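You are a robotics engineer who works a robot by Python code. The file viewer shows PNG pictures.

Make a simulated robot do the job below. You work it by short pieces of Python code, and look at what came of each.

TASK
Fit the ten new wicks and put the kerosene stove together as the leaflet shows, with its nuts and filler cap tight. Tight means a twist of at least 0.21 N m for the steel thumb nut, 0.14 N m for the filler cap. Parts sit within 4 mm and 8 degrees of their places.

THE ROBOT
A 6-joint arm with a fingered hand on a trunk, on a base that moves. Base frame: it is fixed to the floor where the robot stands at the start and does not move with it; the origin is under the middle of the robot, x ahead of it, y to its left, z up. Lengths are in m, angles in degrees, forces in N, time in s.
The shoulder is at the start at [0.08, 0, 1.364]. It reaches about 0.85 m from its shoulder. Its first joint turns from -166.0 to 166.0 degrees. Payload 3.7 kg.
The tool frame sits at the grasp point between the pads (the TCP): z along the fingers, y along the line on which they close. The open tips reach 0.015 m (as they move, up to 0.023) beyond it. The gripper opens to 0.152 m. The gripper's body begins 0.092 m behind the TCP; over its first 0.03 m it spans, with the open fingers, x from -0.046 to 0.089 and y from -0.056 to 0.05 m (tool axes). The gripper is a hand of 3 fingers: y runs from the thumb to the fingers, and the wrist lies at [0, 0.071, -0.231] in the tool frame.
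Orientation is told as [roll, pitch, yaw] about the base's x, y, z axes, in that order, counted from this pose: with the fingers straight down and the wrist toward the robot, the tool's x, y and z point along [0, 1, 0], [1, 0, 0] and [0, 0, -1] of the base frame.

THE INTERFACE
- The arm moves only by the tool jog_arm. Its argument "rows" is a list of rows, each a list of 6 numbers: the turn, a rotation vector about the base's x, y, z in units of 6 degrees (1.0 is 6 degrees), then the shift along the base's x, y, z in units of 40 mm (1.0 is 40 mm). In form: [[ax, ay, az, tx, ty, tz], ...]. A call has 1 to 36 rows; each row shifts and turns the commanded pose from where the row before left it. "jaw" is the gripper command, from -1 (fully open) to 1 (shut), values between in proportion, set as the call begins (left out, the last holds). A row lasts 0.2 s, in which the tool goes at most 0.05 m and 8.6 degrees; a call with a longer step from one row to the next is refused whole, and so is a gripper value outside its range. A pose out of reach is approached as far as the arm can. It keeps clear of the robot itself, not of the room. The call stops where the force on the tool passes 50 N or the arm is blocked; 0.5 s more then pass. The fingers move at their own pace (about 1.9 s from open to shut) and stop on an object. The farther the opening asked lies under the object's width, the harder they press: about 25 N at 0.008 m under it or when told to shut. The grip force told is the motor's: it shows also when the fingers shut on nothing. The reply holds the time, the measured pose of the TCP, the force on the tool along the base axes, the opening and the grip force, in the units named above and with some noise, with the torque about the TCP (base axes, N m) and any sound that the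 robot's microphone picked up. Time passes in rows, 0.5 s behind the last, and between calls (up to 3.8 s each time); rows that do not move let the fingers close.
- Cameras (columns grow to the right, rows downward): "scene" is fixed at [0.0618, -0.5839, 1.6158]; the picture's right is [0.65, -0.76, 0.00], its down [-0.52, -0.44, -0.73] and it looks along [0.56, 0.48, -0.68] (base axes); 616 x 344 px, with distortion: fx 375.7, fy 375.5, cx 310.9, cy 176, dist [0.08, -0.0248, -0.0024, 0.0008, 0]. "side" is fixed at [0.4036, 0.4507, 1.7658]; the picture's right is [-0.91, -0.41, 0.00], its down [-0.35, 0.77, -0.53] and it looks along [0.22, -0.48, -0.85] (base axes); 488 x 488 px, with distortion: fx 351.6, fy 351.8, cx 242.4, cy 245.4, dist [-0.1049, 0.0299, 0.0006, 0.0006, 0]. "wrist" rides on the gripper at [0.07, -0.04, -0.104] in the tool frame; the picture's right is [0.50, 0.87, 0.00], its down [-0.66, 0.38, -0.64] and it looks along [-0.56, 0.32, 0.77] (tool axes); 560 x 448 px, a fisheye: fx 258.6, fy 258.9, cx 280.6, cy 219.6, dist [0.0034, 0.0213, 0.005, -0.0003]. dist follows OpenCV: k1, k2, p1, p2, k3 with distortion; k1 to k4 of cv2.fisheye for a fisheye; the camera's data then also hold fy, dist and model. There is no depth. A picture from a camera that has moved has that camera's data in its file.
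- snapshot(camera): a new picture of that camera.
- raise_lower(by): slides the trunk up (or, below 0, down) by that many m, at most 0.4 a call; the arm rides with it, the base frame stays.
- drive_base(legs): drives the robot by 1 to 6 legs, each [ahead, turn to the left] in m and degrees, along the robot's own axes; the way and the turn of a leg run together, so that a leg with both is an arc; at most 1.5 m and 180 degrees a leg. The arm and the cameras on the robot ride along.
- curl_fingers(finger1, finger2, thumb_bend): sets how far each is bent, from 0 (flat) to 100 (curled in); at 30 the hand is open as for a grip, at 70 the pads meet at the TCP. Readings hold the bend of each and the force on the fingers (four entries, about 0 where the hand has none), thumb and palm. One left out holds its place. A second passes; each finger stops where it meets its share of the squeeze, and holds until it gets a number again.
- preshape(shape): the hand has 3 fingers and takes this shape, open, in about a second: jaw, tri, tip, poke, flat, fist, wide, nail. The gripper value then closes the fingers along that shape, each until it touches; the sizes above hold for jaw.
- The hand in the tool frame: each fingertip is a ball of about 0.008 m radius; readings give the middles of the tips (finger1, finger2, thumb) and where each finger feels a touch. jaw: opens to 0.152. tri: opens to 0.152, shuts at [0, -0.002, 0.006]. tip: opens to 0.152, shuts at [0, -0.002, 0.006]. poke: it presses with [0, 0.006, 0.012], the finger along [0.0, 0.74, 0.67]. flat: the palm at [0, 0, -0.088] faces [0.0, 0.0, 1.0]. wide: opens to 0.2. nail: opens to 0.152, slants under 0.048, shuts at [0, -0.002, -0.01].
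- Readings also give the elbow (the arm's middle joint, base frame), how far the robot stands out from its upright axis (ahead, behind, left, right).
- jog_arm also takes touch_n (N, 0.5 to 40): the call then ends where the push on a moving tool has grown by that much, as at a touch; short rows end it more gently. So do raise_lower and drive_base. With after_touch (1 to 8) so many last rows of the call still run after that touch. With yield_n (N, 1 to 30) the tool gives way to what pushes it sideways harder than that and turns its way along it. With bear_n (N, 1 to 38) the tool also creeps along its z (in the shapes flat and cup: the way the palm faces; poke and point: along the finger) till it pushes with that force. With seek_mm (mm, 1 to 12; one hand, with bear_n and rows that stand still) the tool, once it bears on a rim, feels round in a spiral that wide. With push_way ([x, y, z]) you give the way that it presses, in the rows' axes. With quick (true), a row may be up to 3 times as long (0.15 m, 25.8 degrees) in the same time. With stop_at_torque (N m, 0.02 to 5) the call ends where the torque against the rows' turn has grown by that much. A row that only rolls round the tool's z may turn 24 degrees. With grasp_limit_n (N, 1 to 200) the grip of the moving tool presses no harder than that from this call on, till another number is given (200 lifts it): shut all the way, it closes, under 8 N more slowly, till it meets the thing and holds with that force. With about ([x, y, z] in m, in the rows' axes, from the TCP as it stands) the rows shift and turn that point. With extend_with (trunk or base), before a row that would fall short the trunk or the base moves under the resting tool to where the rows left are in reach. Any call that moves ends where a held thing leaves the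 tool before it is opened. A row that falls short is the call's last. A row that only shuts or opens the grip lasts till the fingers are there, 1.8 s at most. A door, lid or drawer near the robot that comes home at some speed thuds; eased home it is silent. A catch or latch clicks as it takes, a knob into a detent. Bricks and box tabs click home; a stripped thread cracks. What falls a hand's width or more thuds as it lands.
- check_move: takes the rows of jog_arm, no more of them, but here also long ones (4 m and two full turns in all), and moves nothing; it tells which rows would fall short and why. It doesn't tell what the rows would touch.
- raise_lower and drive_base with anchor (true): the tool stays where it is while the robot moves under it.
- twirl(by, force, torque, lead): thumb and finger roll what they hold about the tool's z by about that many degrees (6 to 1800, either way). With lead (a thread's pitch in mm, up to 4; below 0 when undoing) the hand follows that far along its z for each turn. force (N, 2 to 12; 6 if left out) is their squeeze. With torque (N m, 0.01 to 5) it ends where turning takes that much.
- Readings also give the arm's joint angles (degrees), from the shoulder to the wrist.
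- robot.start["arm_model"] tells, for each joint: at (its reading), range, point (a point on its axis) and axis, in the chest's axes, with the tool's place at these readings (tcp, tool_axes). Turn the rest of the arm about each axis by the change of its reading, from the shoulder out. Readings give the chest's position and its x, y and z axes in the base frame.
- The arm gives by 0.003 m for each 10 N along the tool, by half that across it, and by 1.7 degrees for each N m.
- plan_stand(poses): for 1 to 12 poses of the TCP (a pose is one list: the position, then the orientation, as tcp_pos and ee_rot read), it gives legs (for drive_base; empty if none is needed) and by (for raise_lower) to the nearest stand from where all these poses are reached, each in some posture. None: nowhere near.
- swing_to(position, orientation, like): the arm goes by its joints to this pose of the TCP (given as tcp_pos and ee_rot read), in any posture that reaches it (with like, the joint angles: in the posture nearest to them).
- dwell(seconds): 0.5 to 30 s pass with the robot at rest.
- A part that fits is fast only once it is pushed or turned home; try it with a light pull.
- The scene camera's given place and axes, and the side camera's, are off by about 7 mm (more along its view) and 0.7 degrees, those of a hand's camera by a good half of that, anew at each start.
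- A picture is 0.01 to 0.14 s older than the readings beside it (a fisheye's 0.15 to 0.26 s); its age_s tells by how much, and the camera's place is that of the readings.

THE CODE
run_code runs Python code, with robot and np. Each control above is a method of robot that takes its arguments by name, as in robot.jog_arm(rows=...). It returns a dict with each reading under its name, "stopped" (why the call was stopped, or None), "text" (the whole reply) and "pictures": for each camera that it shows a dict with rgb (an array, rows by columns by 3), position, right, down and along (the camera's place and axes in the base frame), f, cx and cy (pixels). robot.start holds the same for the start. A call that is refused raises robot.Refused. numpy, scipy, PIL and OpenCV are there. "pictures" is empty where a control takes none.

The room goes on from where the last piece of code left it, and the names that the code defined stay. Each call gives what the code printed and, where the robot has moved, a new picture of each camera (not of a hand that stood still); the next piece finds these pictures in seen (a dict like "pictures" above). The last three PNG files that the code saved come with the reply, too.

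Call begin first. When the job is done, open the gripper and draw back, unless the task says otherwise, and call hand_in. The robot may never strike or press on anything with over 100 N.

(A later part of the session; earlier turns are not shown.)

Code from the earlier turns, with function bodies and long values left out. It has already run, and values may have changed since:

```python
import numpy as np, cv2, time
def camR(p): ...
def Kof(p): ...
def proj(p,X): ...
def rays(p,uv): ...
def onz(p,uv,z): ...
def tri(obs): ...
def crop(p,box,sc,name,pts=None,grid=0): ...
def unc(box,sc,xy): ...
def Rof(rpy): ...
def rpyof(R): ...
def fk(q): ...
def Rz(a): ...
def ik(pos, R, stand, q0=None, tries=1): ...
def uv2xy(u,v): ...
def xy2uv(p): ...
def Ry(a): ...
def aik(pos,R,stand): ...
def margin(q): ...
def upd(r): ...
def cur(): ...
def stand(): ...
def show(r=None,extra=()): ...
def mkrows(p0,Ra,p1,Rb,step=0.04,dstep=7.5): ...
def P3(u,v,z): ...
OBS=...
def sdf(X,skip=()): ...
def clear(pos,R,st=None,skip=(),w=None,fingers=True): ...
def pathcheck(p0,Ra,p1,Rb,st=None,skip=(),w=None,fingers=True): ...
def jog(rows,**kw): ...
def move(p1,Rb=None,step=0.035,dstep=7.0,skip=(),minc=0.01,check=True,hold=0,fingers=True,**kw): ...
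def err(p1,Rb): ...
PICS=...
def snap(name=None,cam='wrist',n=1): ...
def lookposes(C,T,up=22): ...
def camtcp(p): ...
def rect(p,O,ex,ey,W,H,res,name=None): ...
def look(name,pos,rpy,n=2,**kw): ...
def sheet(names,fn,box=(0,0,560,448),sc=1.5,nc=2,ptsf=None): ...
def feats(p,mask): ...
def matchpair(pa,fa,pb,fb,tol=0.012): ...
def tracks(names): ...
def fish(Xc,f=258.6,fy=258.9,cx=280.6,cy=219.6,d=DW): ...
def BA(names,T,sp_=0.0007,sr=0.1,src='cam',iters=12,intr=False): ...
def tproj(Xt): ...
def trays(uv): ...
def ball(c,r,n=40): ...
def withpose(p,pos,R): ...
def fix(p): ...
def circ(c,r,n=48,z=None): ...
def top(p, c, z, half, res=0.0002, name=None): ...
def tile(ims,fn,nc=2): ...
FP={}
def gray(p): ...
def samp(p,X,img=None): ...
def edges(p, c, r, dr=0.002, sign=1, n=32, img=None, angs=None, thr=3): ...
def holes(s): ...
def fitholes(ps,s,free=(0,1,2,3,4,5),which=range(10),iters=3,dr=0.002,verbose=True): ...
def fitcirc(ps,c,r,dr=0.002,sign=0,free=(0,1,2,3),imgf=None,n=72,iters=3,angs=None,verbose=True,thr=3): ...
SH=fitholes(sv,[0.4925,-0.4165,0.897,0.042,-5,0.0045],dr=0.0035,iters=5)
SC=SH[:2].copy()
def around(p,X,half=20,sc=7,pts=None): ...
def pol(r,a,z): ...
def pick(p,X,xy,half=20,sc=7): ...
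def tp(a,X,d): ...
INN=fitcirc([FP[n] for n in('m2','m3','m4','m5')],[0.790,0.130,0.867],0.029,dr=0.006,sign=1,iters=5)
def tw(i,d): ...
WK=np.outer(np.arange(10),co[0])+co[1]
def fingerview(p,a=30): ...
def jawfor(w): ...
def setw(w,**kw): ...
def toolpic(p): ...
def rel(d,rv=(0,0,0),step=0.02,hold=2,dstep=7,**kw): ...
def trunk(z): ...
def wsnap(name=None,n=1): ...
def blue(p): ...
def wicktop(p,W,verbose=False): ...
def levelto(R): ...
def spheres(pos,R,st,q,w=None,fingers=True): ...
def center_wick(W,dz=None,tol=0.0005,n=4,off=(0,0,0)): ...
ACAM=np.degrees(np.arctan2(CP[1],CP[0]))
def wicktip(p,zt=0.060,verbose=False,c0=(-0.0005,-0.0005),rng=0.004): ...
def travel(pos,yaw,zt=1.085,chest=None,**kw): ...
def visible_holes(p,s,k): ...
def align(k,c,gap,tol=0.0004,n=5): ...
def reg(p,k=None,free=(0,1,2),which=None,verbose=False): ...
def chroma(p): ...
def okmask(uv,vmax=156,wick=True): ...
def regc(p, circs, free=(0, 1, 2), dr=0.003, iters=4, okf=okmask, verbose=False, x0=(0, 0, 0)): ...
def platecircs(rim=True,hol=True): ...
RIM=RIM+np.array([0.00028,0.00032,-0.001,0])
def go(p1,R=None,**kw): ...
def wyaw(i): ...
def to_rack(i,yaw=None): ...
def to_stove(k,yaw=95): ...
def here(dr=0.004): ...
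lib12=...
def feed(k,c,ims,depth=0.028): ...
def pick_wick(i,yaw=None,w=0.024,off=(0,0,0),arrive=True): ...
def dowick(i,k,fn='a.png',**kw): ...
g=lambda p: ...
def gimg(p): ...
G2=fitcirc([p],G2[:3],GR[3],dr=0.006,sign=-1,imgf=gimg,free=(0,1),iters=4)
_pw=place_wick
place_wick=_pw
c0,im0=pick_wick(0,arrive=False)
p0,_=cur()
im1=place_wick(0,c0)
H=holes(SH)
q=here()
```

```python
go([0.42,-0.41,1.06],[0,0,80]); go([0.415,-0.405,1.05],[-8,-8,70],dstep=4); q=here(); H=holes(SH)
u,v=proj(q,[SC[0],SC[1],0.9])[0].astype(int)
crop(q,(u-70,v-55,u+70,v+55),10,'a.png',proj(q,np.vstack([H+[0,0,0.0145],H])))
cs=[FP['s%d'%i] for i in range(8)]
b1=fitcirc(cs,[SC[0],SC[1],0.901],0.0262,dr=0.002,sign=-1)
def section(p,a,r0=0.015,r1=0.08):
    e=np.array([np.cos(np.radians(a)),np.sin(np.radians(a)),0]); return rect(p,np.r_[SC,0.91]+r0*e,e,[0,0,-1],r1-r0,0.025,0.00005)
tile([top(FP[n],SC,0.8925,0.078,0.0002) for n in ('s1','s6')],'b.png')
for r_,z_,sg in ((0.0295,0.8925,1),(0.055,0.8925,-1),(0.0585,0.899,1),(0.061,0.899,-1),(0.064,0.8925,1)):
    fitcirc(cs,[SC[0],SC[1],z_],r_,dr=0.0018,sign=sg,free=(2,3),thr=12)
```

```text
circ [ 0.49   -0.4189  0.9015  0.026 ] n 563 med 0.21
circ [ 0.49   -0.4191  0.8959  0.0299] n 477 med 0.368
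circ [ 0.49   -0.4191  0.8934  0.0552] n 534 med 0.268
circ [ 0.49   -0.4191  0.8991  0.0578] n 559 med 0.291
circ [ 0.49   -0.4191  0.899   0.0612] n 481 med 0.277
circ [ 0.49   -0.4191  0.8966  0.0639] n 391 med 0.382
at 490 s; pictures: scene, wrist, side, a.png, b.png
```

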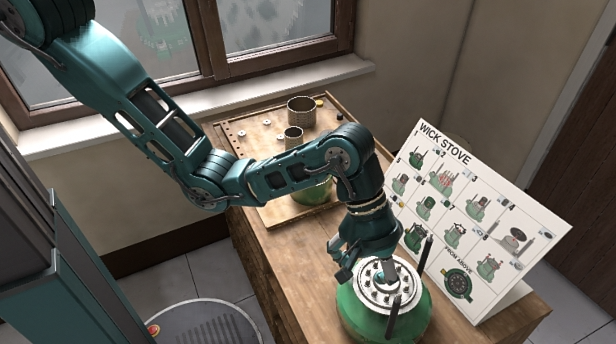

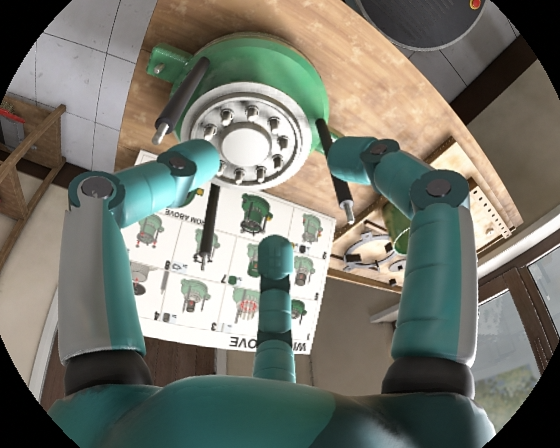

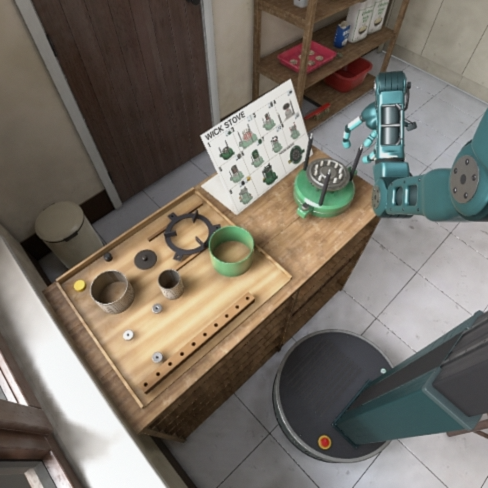

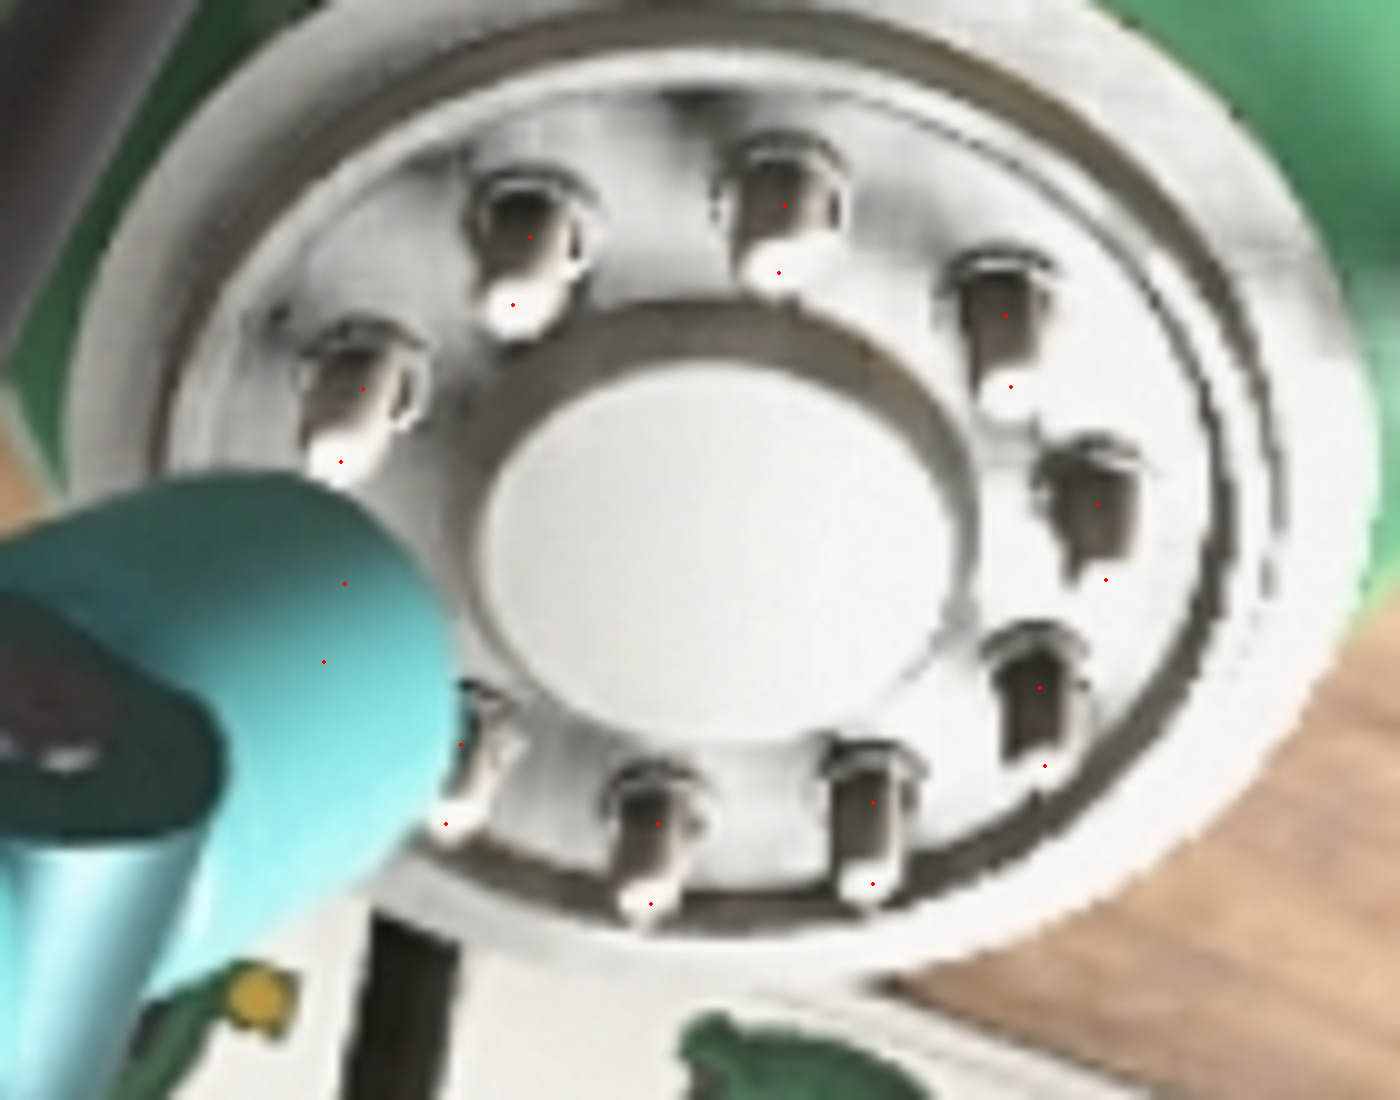

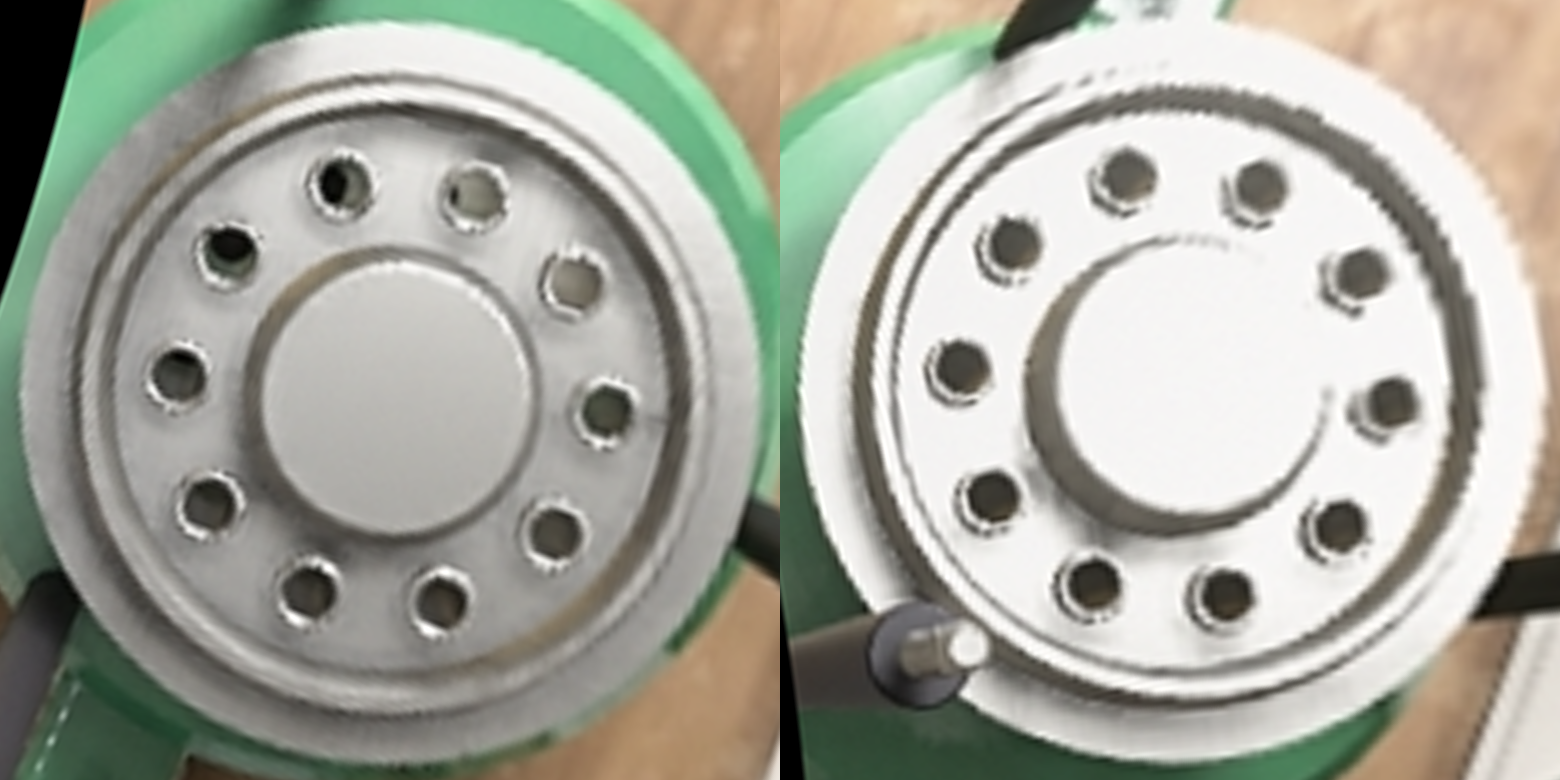

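```python
OBS['stove']=(SC[0],SC[1],0.076,0.912)
go([0.45,-0.40,1.08],[0,0,85]); go([0.62,-0.15,1.06],[0,0,115]); setw(0.152); go([0.76,0.08,1.06],[0,0,145]); trunk(1.33); show()
go([0.79,0.06,0.95],[0,0,140]); PICS['n0']=wsnap(n=2)
go([0.80,0.16,0.95],[0,0,150]); PICS['n1']=wsnap(n=2)
go([0.79,0.13,0.92],[0,0,150]); PICS['n2']=wsnap(n=2); show()
ps=[PICS['n%d'%i] for i in range(3)]+[FP[n] for n in ('m2','m3','m4','m5')]
INN=fitcirc(ps,INN[:3],INN[3],dr=0.003,sign=1)
OUT=fitcirc([PICS['n0'],PICS['n1'],FP['m3'],FP['t0'],FP['m5']],[0.936,0.229,0.864],0.052,dr=0.006,sign=1,iters=5)
tile([crop(PICS['n%d'%i],(40,0,400,300),2.2,None,proj(PICS['n%d'%i],np.vstack([circ(INN[:3],INN[3],24),circ(OUT[:3],OUT[3],24)]))) for i in range(3)],'a.png',2)
```

```text
t 499.9 tcp [0.7588, 0.0773, 0.9493] [0.1, -0.1, 144.7] F [-0.2, 0.4, -0.2] T [-0.03, 0.02, -0.02] w 0.1509 g 0.2 q [-31.4, 37.8, 0.0, 81.5, -26.8, -88.7, -142.2] stop: None
t 503.4 tcp [0.7898, 0.1309, 0.9196] [0.1, -0.1, 150.1] F [-0.2, 0.6, -0.1] T [-0.01, 0.01, 0.01] w 0.1509 g 0.0 q [-35.9, 42.8, 0.0, 65.0, -26.9, -78.1, -137.8] stop: None
circ [0.7887 0.1312 0.8643 0.0303] n 504 med 0.437
circ [0.933  0.2214 0.8666 0.0512] n 316 med 0.564
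at 503 s; pictures: scene, wrist, side, a.png
```

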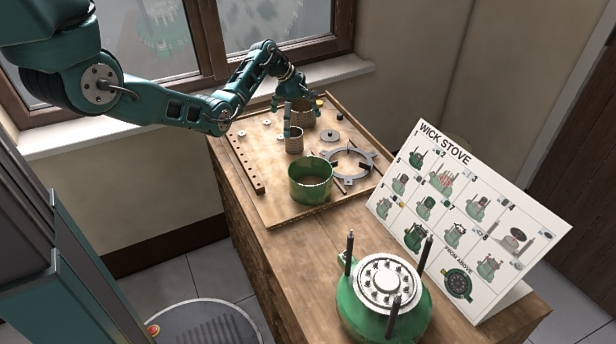

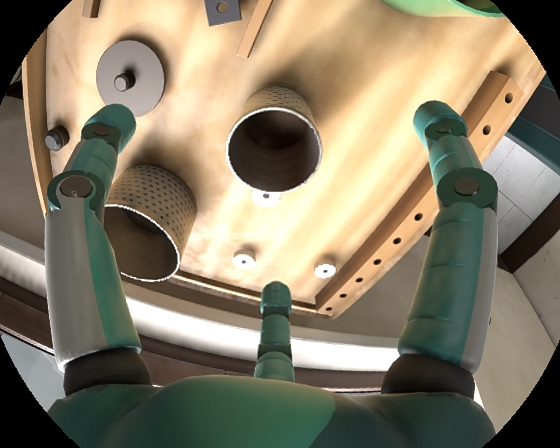

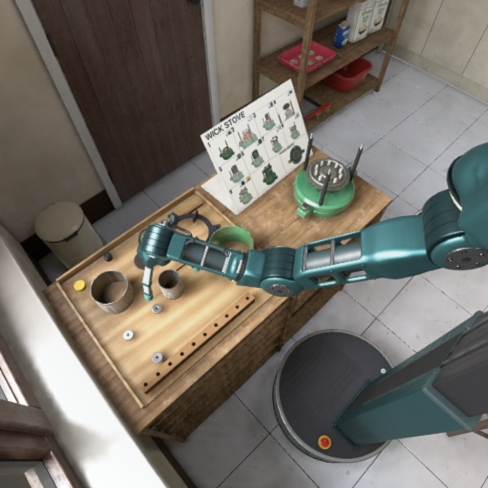

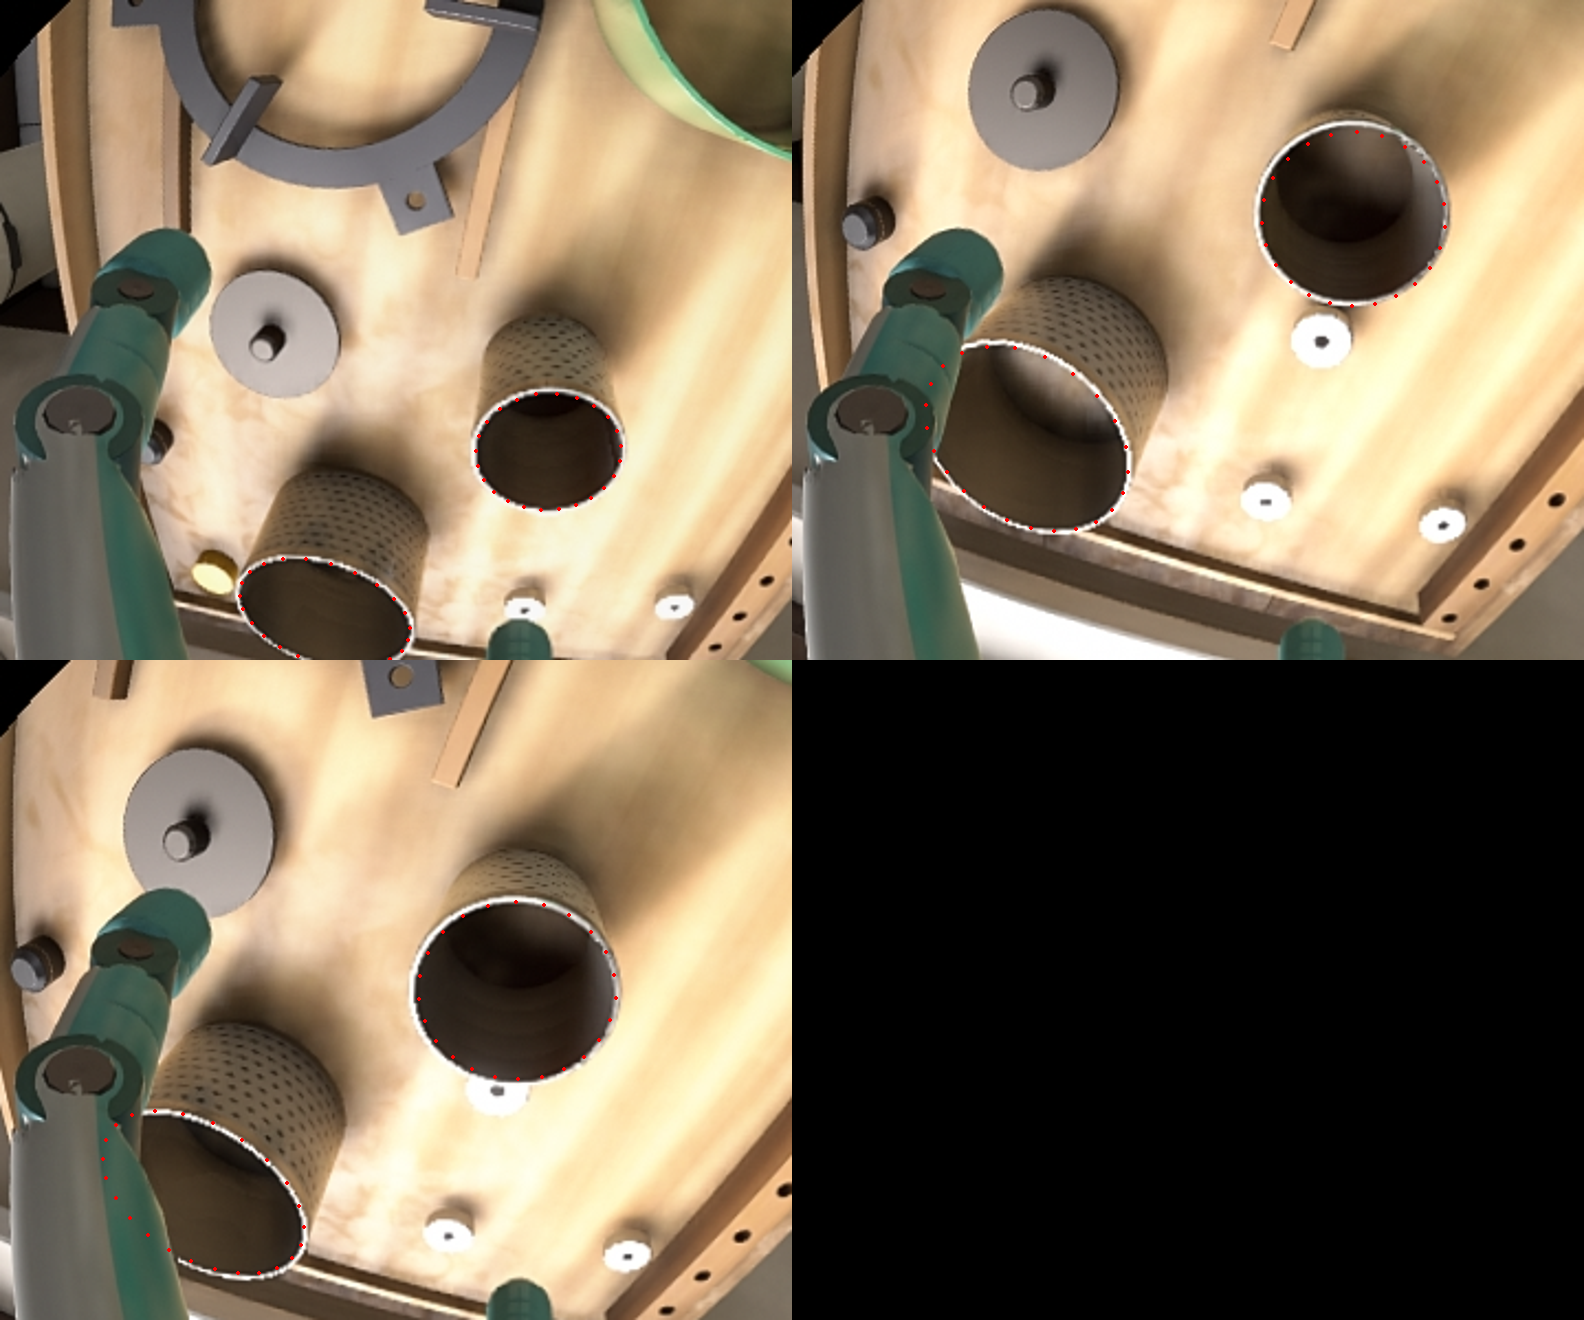

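```python
def tq(name,d):
    Y,e=tri([(PICS[n],unc((40,0),2.2,np.array(xy)%[792,660])) for n,xy in d.items()]); print(name,Y,e,xy2uv(Y)); return Y
DK=tq('disc knob top',dict(n0=(263,346),n1=(1027,92),n2=(181,842)))
NUT={'A':tq('nutA',dict(n0=(525,609),n1=(1265,502),n2=(448,1235))),'B':tq('nutB',dict(n0=(674,607),n1=(1442,525),n2=(627,1256)))}
NUT['C']=tq('nutC',dict(n1=(1321,341),n2=(497,1091)))
KN=tq('knob',dict(n1=(858,224),n2=(28,970)))
LG=tq('lug',dict(n0=(415,201),n2=(401,676)))
DS=fitcirc([PICS['n%d'%i] for i in range(3)],[DK[0],DK[1],0.799],0.035,dr=0.004,sign=1,imgf=chroma,iters=5)
print(onz(PICS['n0'],unc((40,0),2.2,(211,574)),0.802))
OBS['outer']=(OUT[0],OUT[1],0.054,0.867)
setw(0.09)
def rimfit(p,c,r,sign=1,free=(0,1,2),dr=0.003,**kw): return fitcirc([p],c,r,dr=dr,sign=sign,free=free,**kw)
go([INN[0],INN[1],0.89],[0,0,150],step=0.02); p=wsnap(); s=rimfit(p,INN[:3],INN[3]); d=s[:3]-p['tp']; print(d*1000)
r=rel([d[0],d[1],d[2]-0.010],step=0.008,touch_n=4,hold=3); show(); p=wsnap(); s=rimfit(p,INN[:3],INN[3]); print((s[:3]-p['tp'])*1000)
```

```text
disc knob top [0.9212 0.0773 0.8125] [0.6, 0.63, 1.35] [0.8229 0.4211]
nutA [0.8322 0.3087 0.8039] [0.94, 0.57, 0.8] [0.6529 0.6014]
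nutB [0.7255 0.3246 0.807 ] [0.7, 0.58, 0.89] [0.5481 0.5756]
nutC [0.7995 0.1975 0.8189] [0.42, 0.44] [0.6648 0.4861]
knob [1.0184 0.1164 0.8256] [0.56, 0.57] [0.8981 0.4941]
lug [0.8289 0.0291 0.8047] [0.31, 0.39] [0.7559 0.3415]
circ [0.9202 0.0774 0.8012 0.0358] n 209 med 0.32
[[1.0603 0.2407 0.802 ]]
circ [0.7888 0.1296 0.8657 0.0303] n 72 med 0.119
[ -1.3955   0.555  -22.1257]
t 508.5 tcp [0.7856, 0.1313, 0.858] [0.1, -0.1, 150.1] F [0.8, 0.0, -0.2] T [-0.01, 0.01, 0.01] w 0.0892 g 0.0 q [-36.1, 41.3, 0.0, 54.6, -28.8, -67.6, -131.7] stop: None
circ [0.7888 0.1305 0.8656 0.0303] n 72 med 0.092
[ 2.0127 -1.2121  8.5454]
at 509 s; pictures: scene, wrist, side
```

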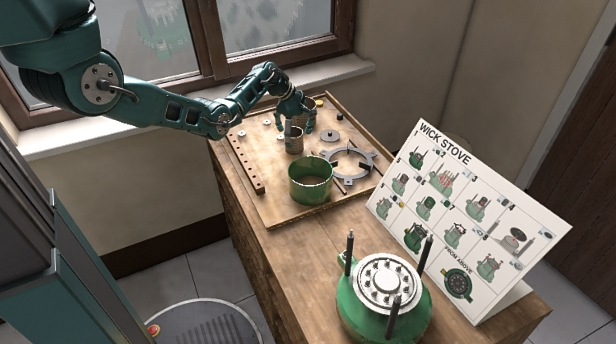

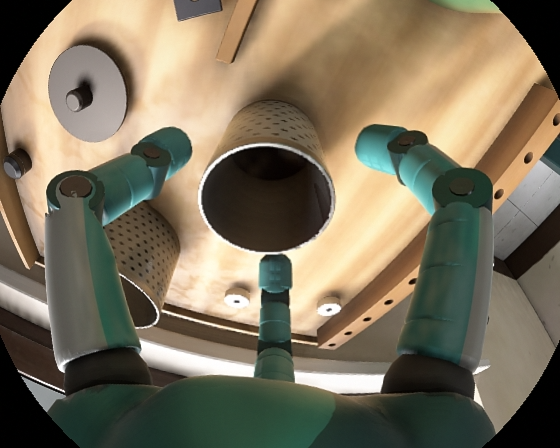

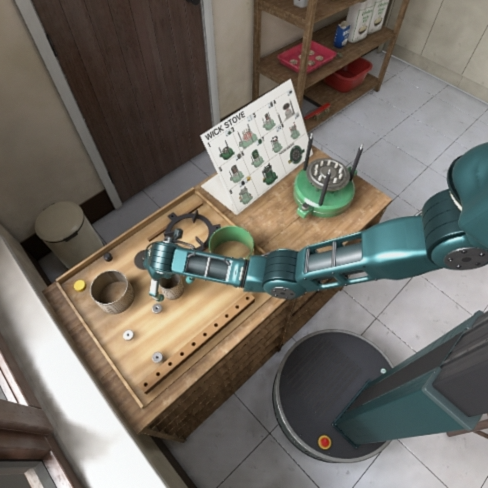

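```python
rel([0.002,-0.0012,0],hold=3)
jog([[0]*6],jaw=1,grasp_limit_n=9); r=upd(robot.dwell(seconds=0.6)); show(extra=('finger forces','mean force','fingertips'))
pg=wsnap(); 
def held(p,r,zt,sign=1,**kw):
    q=toolpic(p); return fitcirc([q],[0,0,zt],r,sign=sign,free=(0,1,2),**kw)
s0=held(pg,INN[3],-0.008,dr=0.004,iters=4)
r=rel([0,0,0.03],step=0.008,hold=3); show(extra=('finger forces','mean force'))
p=wsnap(); s1=held(p,INN[3],-0.008,dr=0.004,iters=4)
angs=ACAM+np.linspace(-55,55,23)
q=toolpic(p); sb=fitcirc([q],[s1[0],s1[1],s1[2]+0.074],0.032,dr=0.004,sign=1,free=(0,1),angs=angs)
crop(p,(180,70,370,280),5,'a.png',tproj(np.vstack([circ(s1[:3],s1[3],40),circ(sb[:3],sb[3],40)])));
```

```text
t 512.2 tcp [0.788, 0.1304, 0.8568] [0.1, -0.1, 150.1] F [-0.7, -0.1, 0.2] T [0.0, 0.0, 0.02] w 0.0595 g 8.6 q [-36.0, 41.8, 0.0, 53.3, -28.9, -66.8, -131.5] stop: None ('finger forces', [7.8, 7.7, 0.0, 0.0, 7.7, 0.0]) ('mean force', [0.56, 0.2, -0.09]) ('fingertips', [[0.0333, 0.0195, 0.0065], [-0.0342, 0.0191, 0.006], [-0.0002, -0.0374, 0.0056]])
circ [ 0.0005  0.0017 -0.0101  0.0303] n 72 med 0.109
t 514.1 tcp [0.7861, 0.1319, 0.8871] [0.1, -0.1, 150.1] F [-0.1, 0.1, -0.3] T [-0.03, 0.01, -0.01] w 0.0597 g 9.2 q [-36.2, 41.7, 0.0, 60.2, -27.8, -72.9, -134.7] stop: None ('finger forces', [8.0, 8.0, 0.0, 0.0, 7.7, 0.0]) ('mean force', [0.11, -0.17, -0.36])
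circ [ 0.0007  0.0017 -0.0103  0.0303] n 66 med 0.122
circ [0.001  0.0018 0.0637 0.032 ] n 23 med 0.063
at 514 s; pictures: scene, wrist, side, a.png
```

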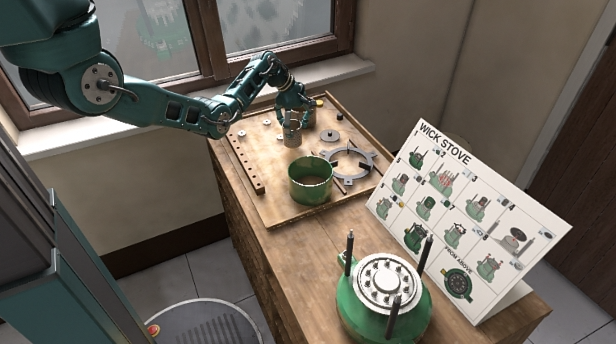

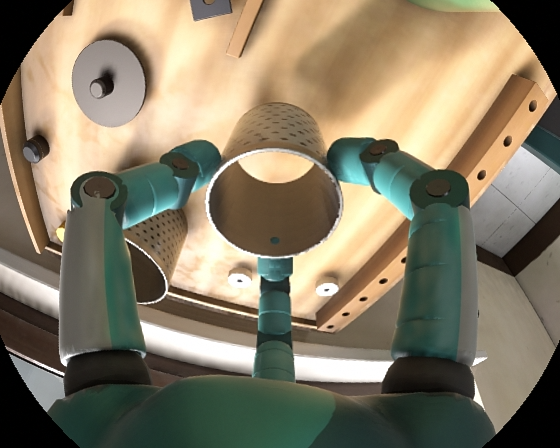

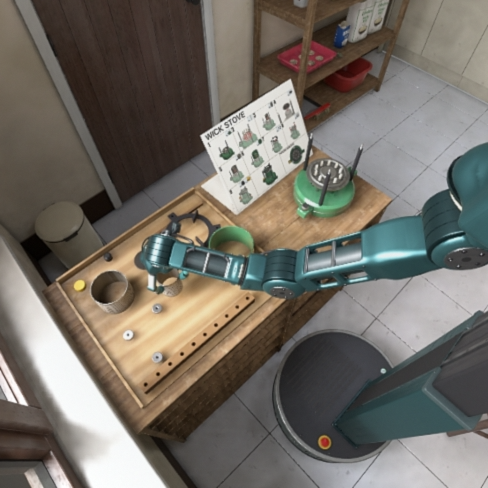

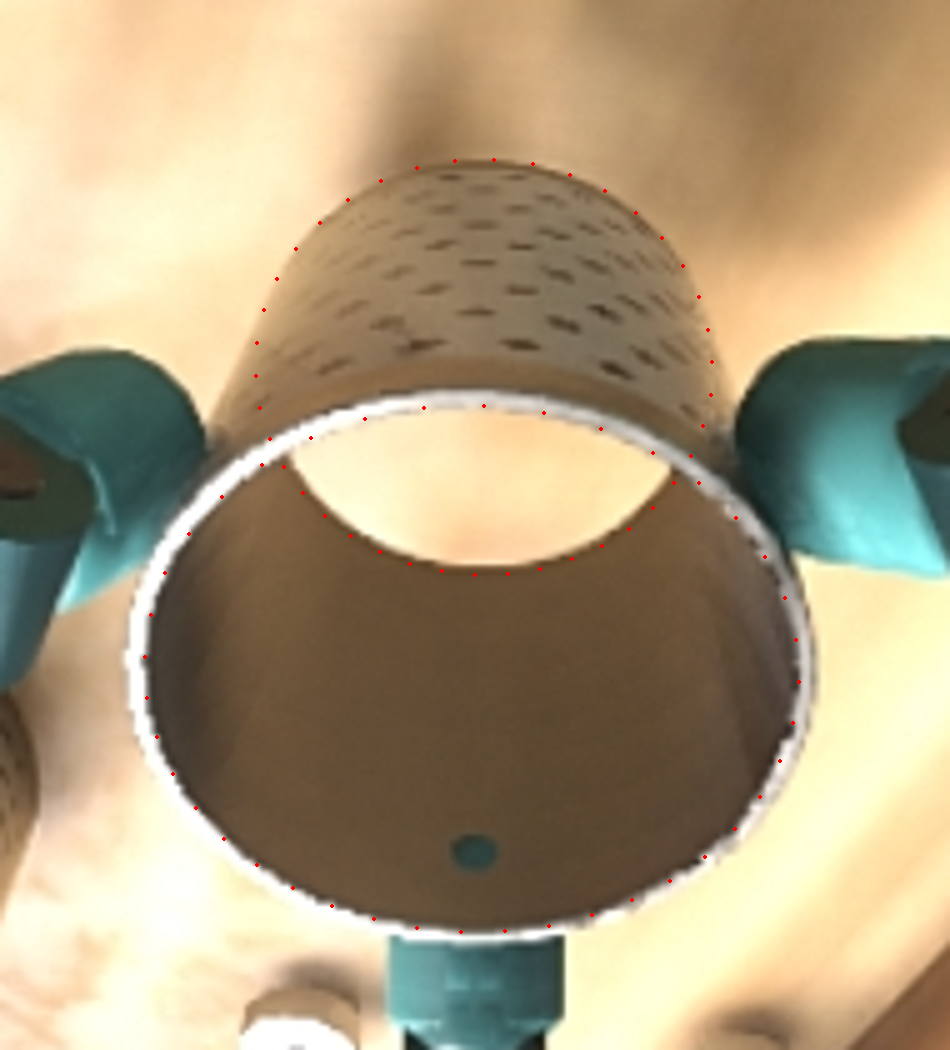

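```python
del OBS['inner']
go([cur()[0][0],cur()[0][1],0.97],step=0.02); trunk(1.45); show()
go([0.66,-0.10,1.095],[0,0,120],step=0.03,dstep=5); go([SC[0],SC[1],1.095],[0,0,92],step=0.03,dstep=5)
go([SC[0],SC[1],1.02],[0,0,95],step=0.015,skip=('stove','tank'))
def okm(uv):
    u,v=uv.T; return okmask(uv,135,False)&~((u>212)&(u<340)&(v>96))
def hereS(okf,dr=0.004,circs=None):
    p=wsnap(); q=regc(p,circs or [(RIM[:3],RIM[3],1,chroma,180,0.8)],dr=dr,okf=okf)
    if q['nedge']<25 or q['med']>0.4 or np.linalg.norm(q['shift'])>0.006: raise RuntimeError('registration %s %s %s'%(q['nedge'],q['med'],q['shift']))
    return q
q=hereS(okm); s1=held(q,INN[3],-0.010,dr=0.003); sb=fitcirc([toolpic(q)],[s1[0],s1[1],s1[2]+0.074],0.032,dr=0.003,sign=1,free=(0,1),angs=ACAM+np.linspace(-55,55,23))
PL=np.r_[SC,0.8925]; d=PL-(q['tp']+q['tR']@sb[:3]); print(d*1000,q['shift']*1000); show()
crop(q,(150,0,400,270),4,'a.png',np.vstack([q['edge'],tproj(circ(sb[:3],sb[3],40))]));
```

```text
t 518.2 tcp [0.787, 0.1299, 1.0899] [0.1, -0.1, 150.1] F [-0.3, 0.0, -0.2] T [-0.01, 0.0, 0.03] w 0.0594 g 9.2 q [-36.0, 45.5, 0.0, 71.5, -26.4, -86.4, -141.8] stop: None
circ [ 0.0007  0.0019 -0.0099  0.0303] n 69 med 0.126
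circ [0.0006 0.0014 0.0641 0.032 ] n 21 med 0.05
[  0.7485   0.1947 -66.0879] [-0.3112  1.3426  1.3049]
t 526.7 tcp [0.4893, -0.4197, 1.0235] [-0.1, 0.0, 95.0] F [0.0, 0.2, -0.2] T [0.02, 0.0, 0.03] w 0.0594 g 9.4 q [34.5, 32.8, 0.0, 81.5, -18.0, -78.3, -153.7] stop: None
at 527 s; pictures: scene, wrist, side, a.png
```

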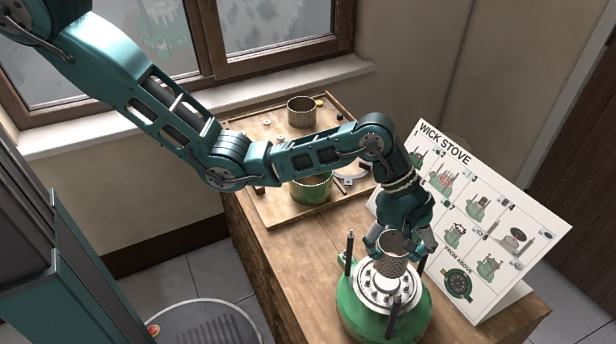

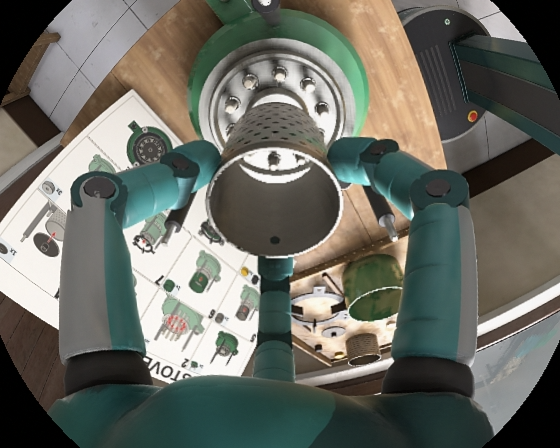

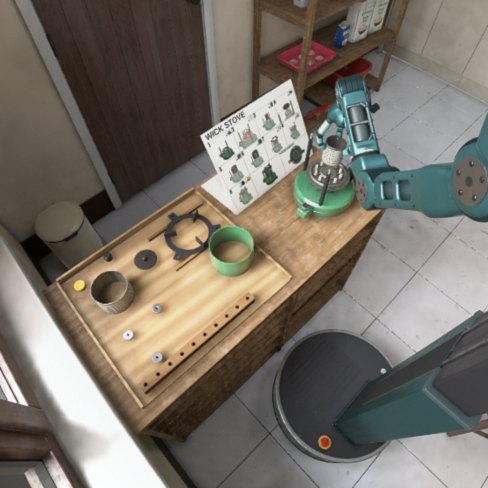

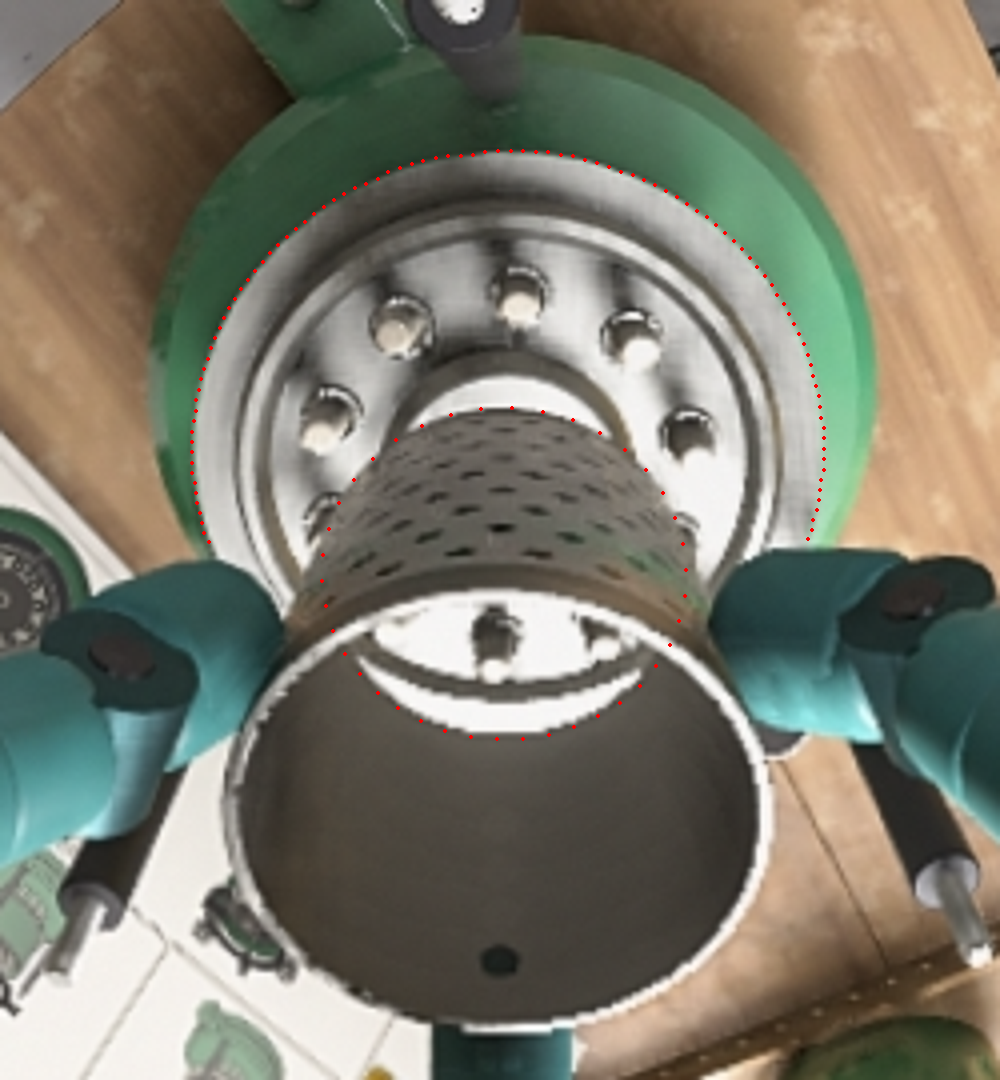

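```python
cb=np.array([0.0008,0.0016,0.064])
def lower(cb,okf,gaps,tgt=PL,touch=3,circs=None,tol=0.001):
    for g in gaps:
        q=hereS(okf,circs=circs); d=tgt-(q['tp']+q['tR']@cb); print(' d',(d*1000).round(1),q['nedge'])
        dxy=d[:2] if np.hypot(*d[:2])>tol*0.5 else [0,0]
        r=rel([dxy[0],dxy[1],d[2]+g],step=0.005 if g>0.012 else 0.002,touch_n=touch,hold=3)
        if r['stopped']: print('  touch'); break
    r=upd(robot.dwell(seconds=0.6))
    q=hereS(okf,circs=circs); d=tgt-(q['tp']+q['tR']@cb); print(' end d',(d*1000).round(1),r['mean force'],r['torque'],r['ee_rot']); return q,d
q,d=lower(cb,okm,(0.026,0.012,-0.003))
crop(q,(150,0,400,270),4,'a.png',q['edge']);
```

```text
d [  1.    0.  -66.2] 102
 d [ -2.2  -1.  -24.8] 91
 d [ -0.4  -0.6 -11.1] 85
  touch
 end d [ 1.1  0.1 -2.7] [0.24, -0.17, 0.85] [0.01, 0.02, 0.01] [-0.1, 0.0, 95.0]
at 535 s; pictures: scene, wrist, side, a.png
```

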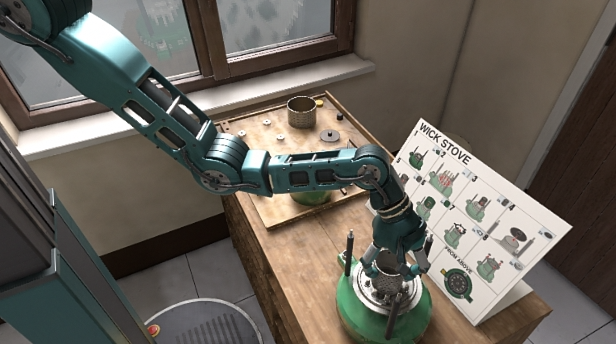

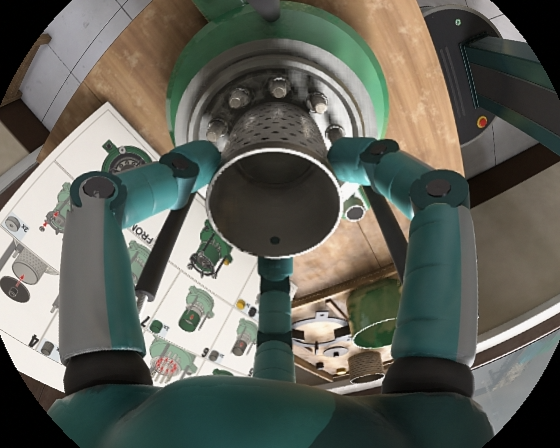

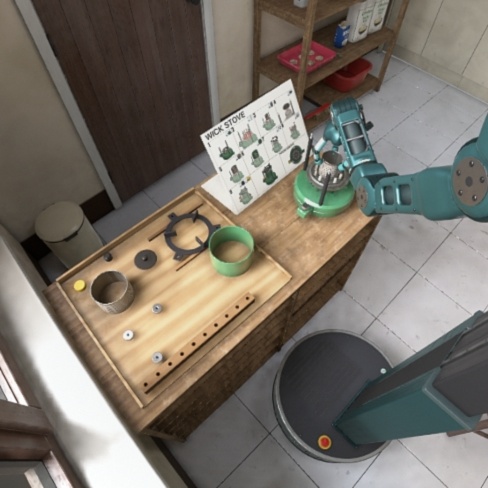

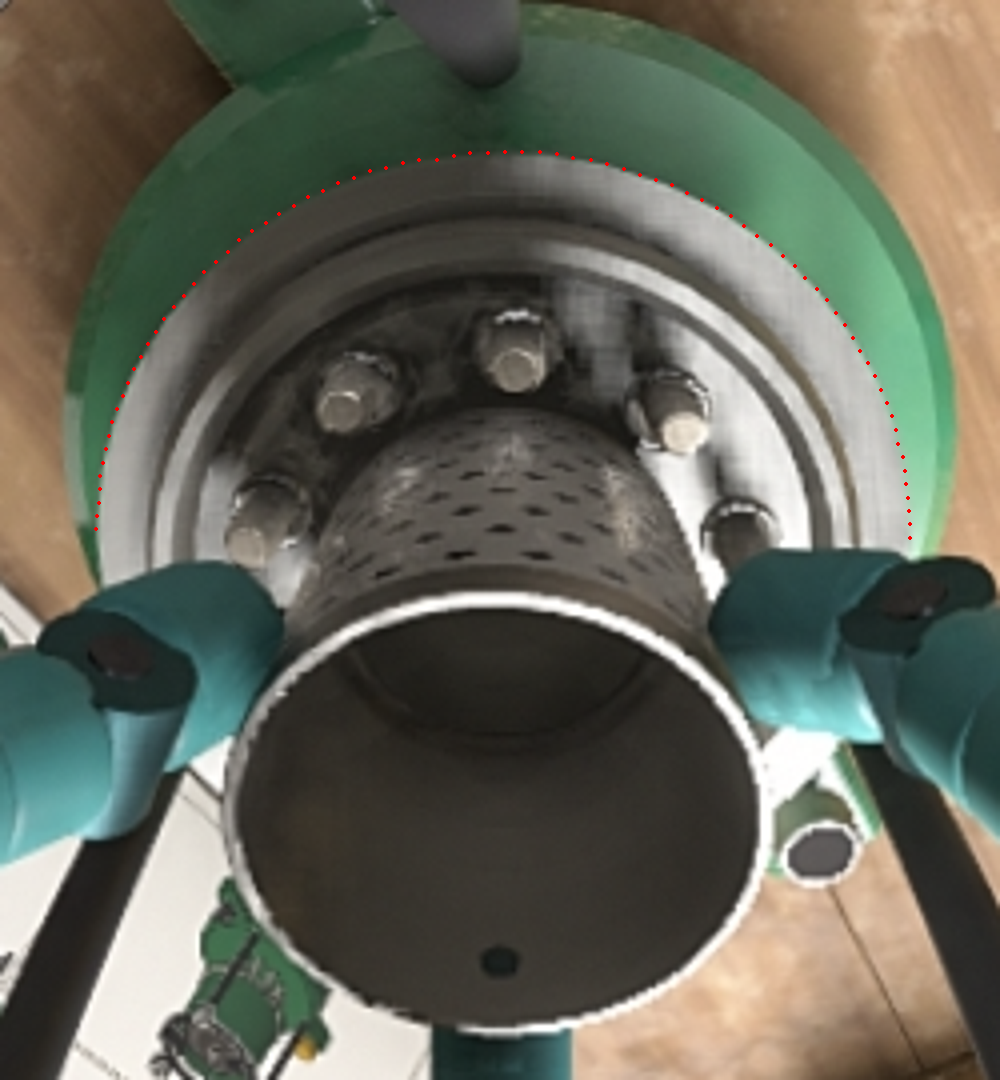

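```python
r=rel([0.0005,0,-0.005],step=0.001,touch_n=5,hold=3); r=upd(robot.dwell(seconds=0.6)); show(extra=('mean force',))
q=hereS(okm); print((PL-(q['tp']+q['tR']@cb))*1000)
setw(0.085); rel([0,0,0.07],step=0.01,hold=3)
def okr(uv): return okmask(uv,128,False)&~((uv[:,0]>225)&(uv[:,0]<330)&(uv[:,1]>85))
q=hereS(okr); s=fitcirc([q],[SC[0],SC[1],0.968],INN[3],sign=1,free=(0,1,2),dr=0.003); print((s[:2]-SC)*1000)
crop(q,(150,0,400,230),4,'a.png',np.vstack([q['edge'],proj(q,circ(s[:3],s[3],30))]));
```

```text
t 537.0 tcp [0.4887, -0.4195, 0.9591] [-0.1, 0.1, 95.0] F [0.7, -1.9, 3.1] T [0.0, -0.01, 0.01] w 0.0608 g 9.3 q [34.6, 30.5, 0.0, 71.3, -19.3, -66.5, -149.5] stop: None ('mean force', [0.51, -0.18, 1.88])
[ 1.2075  0.0985 -2.0711]
circ [ 0.4889 -0.4188  0.9697  0.0303] n 72 med 0.11
[-1.1078  0.2941]
at 540 s; pictures: scene, wrist, side, a.png
```

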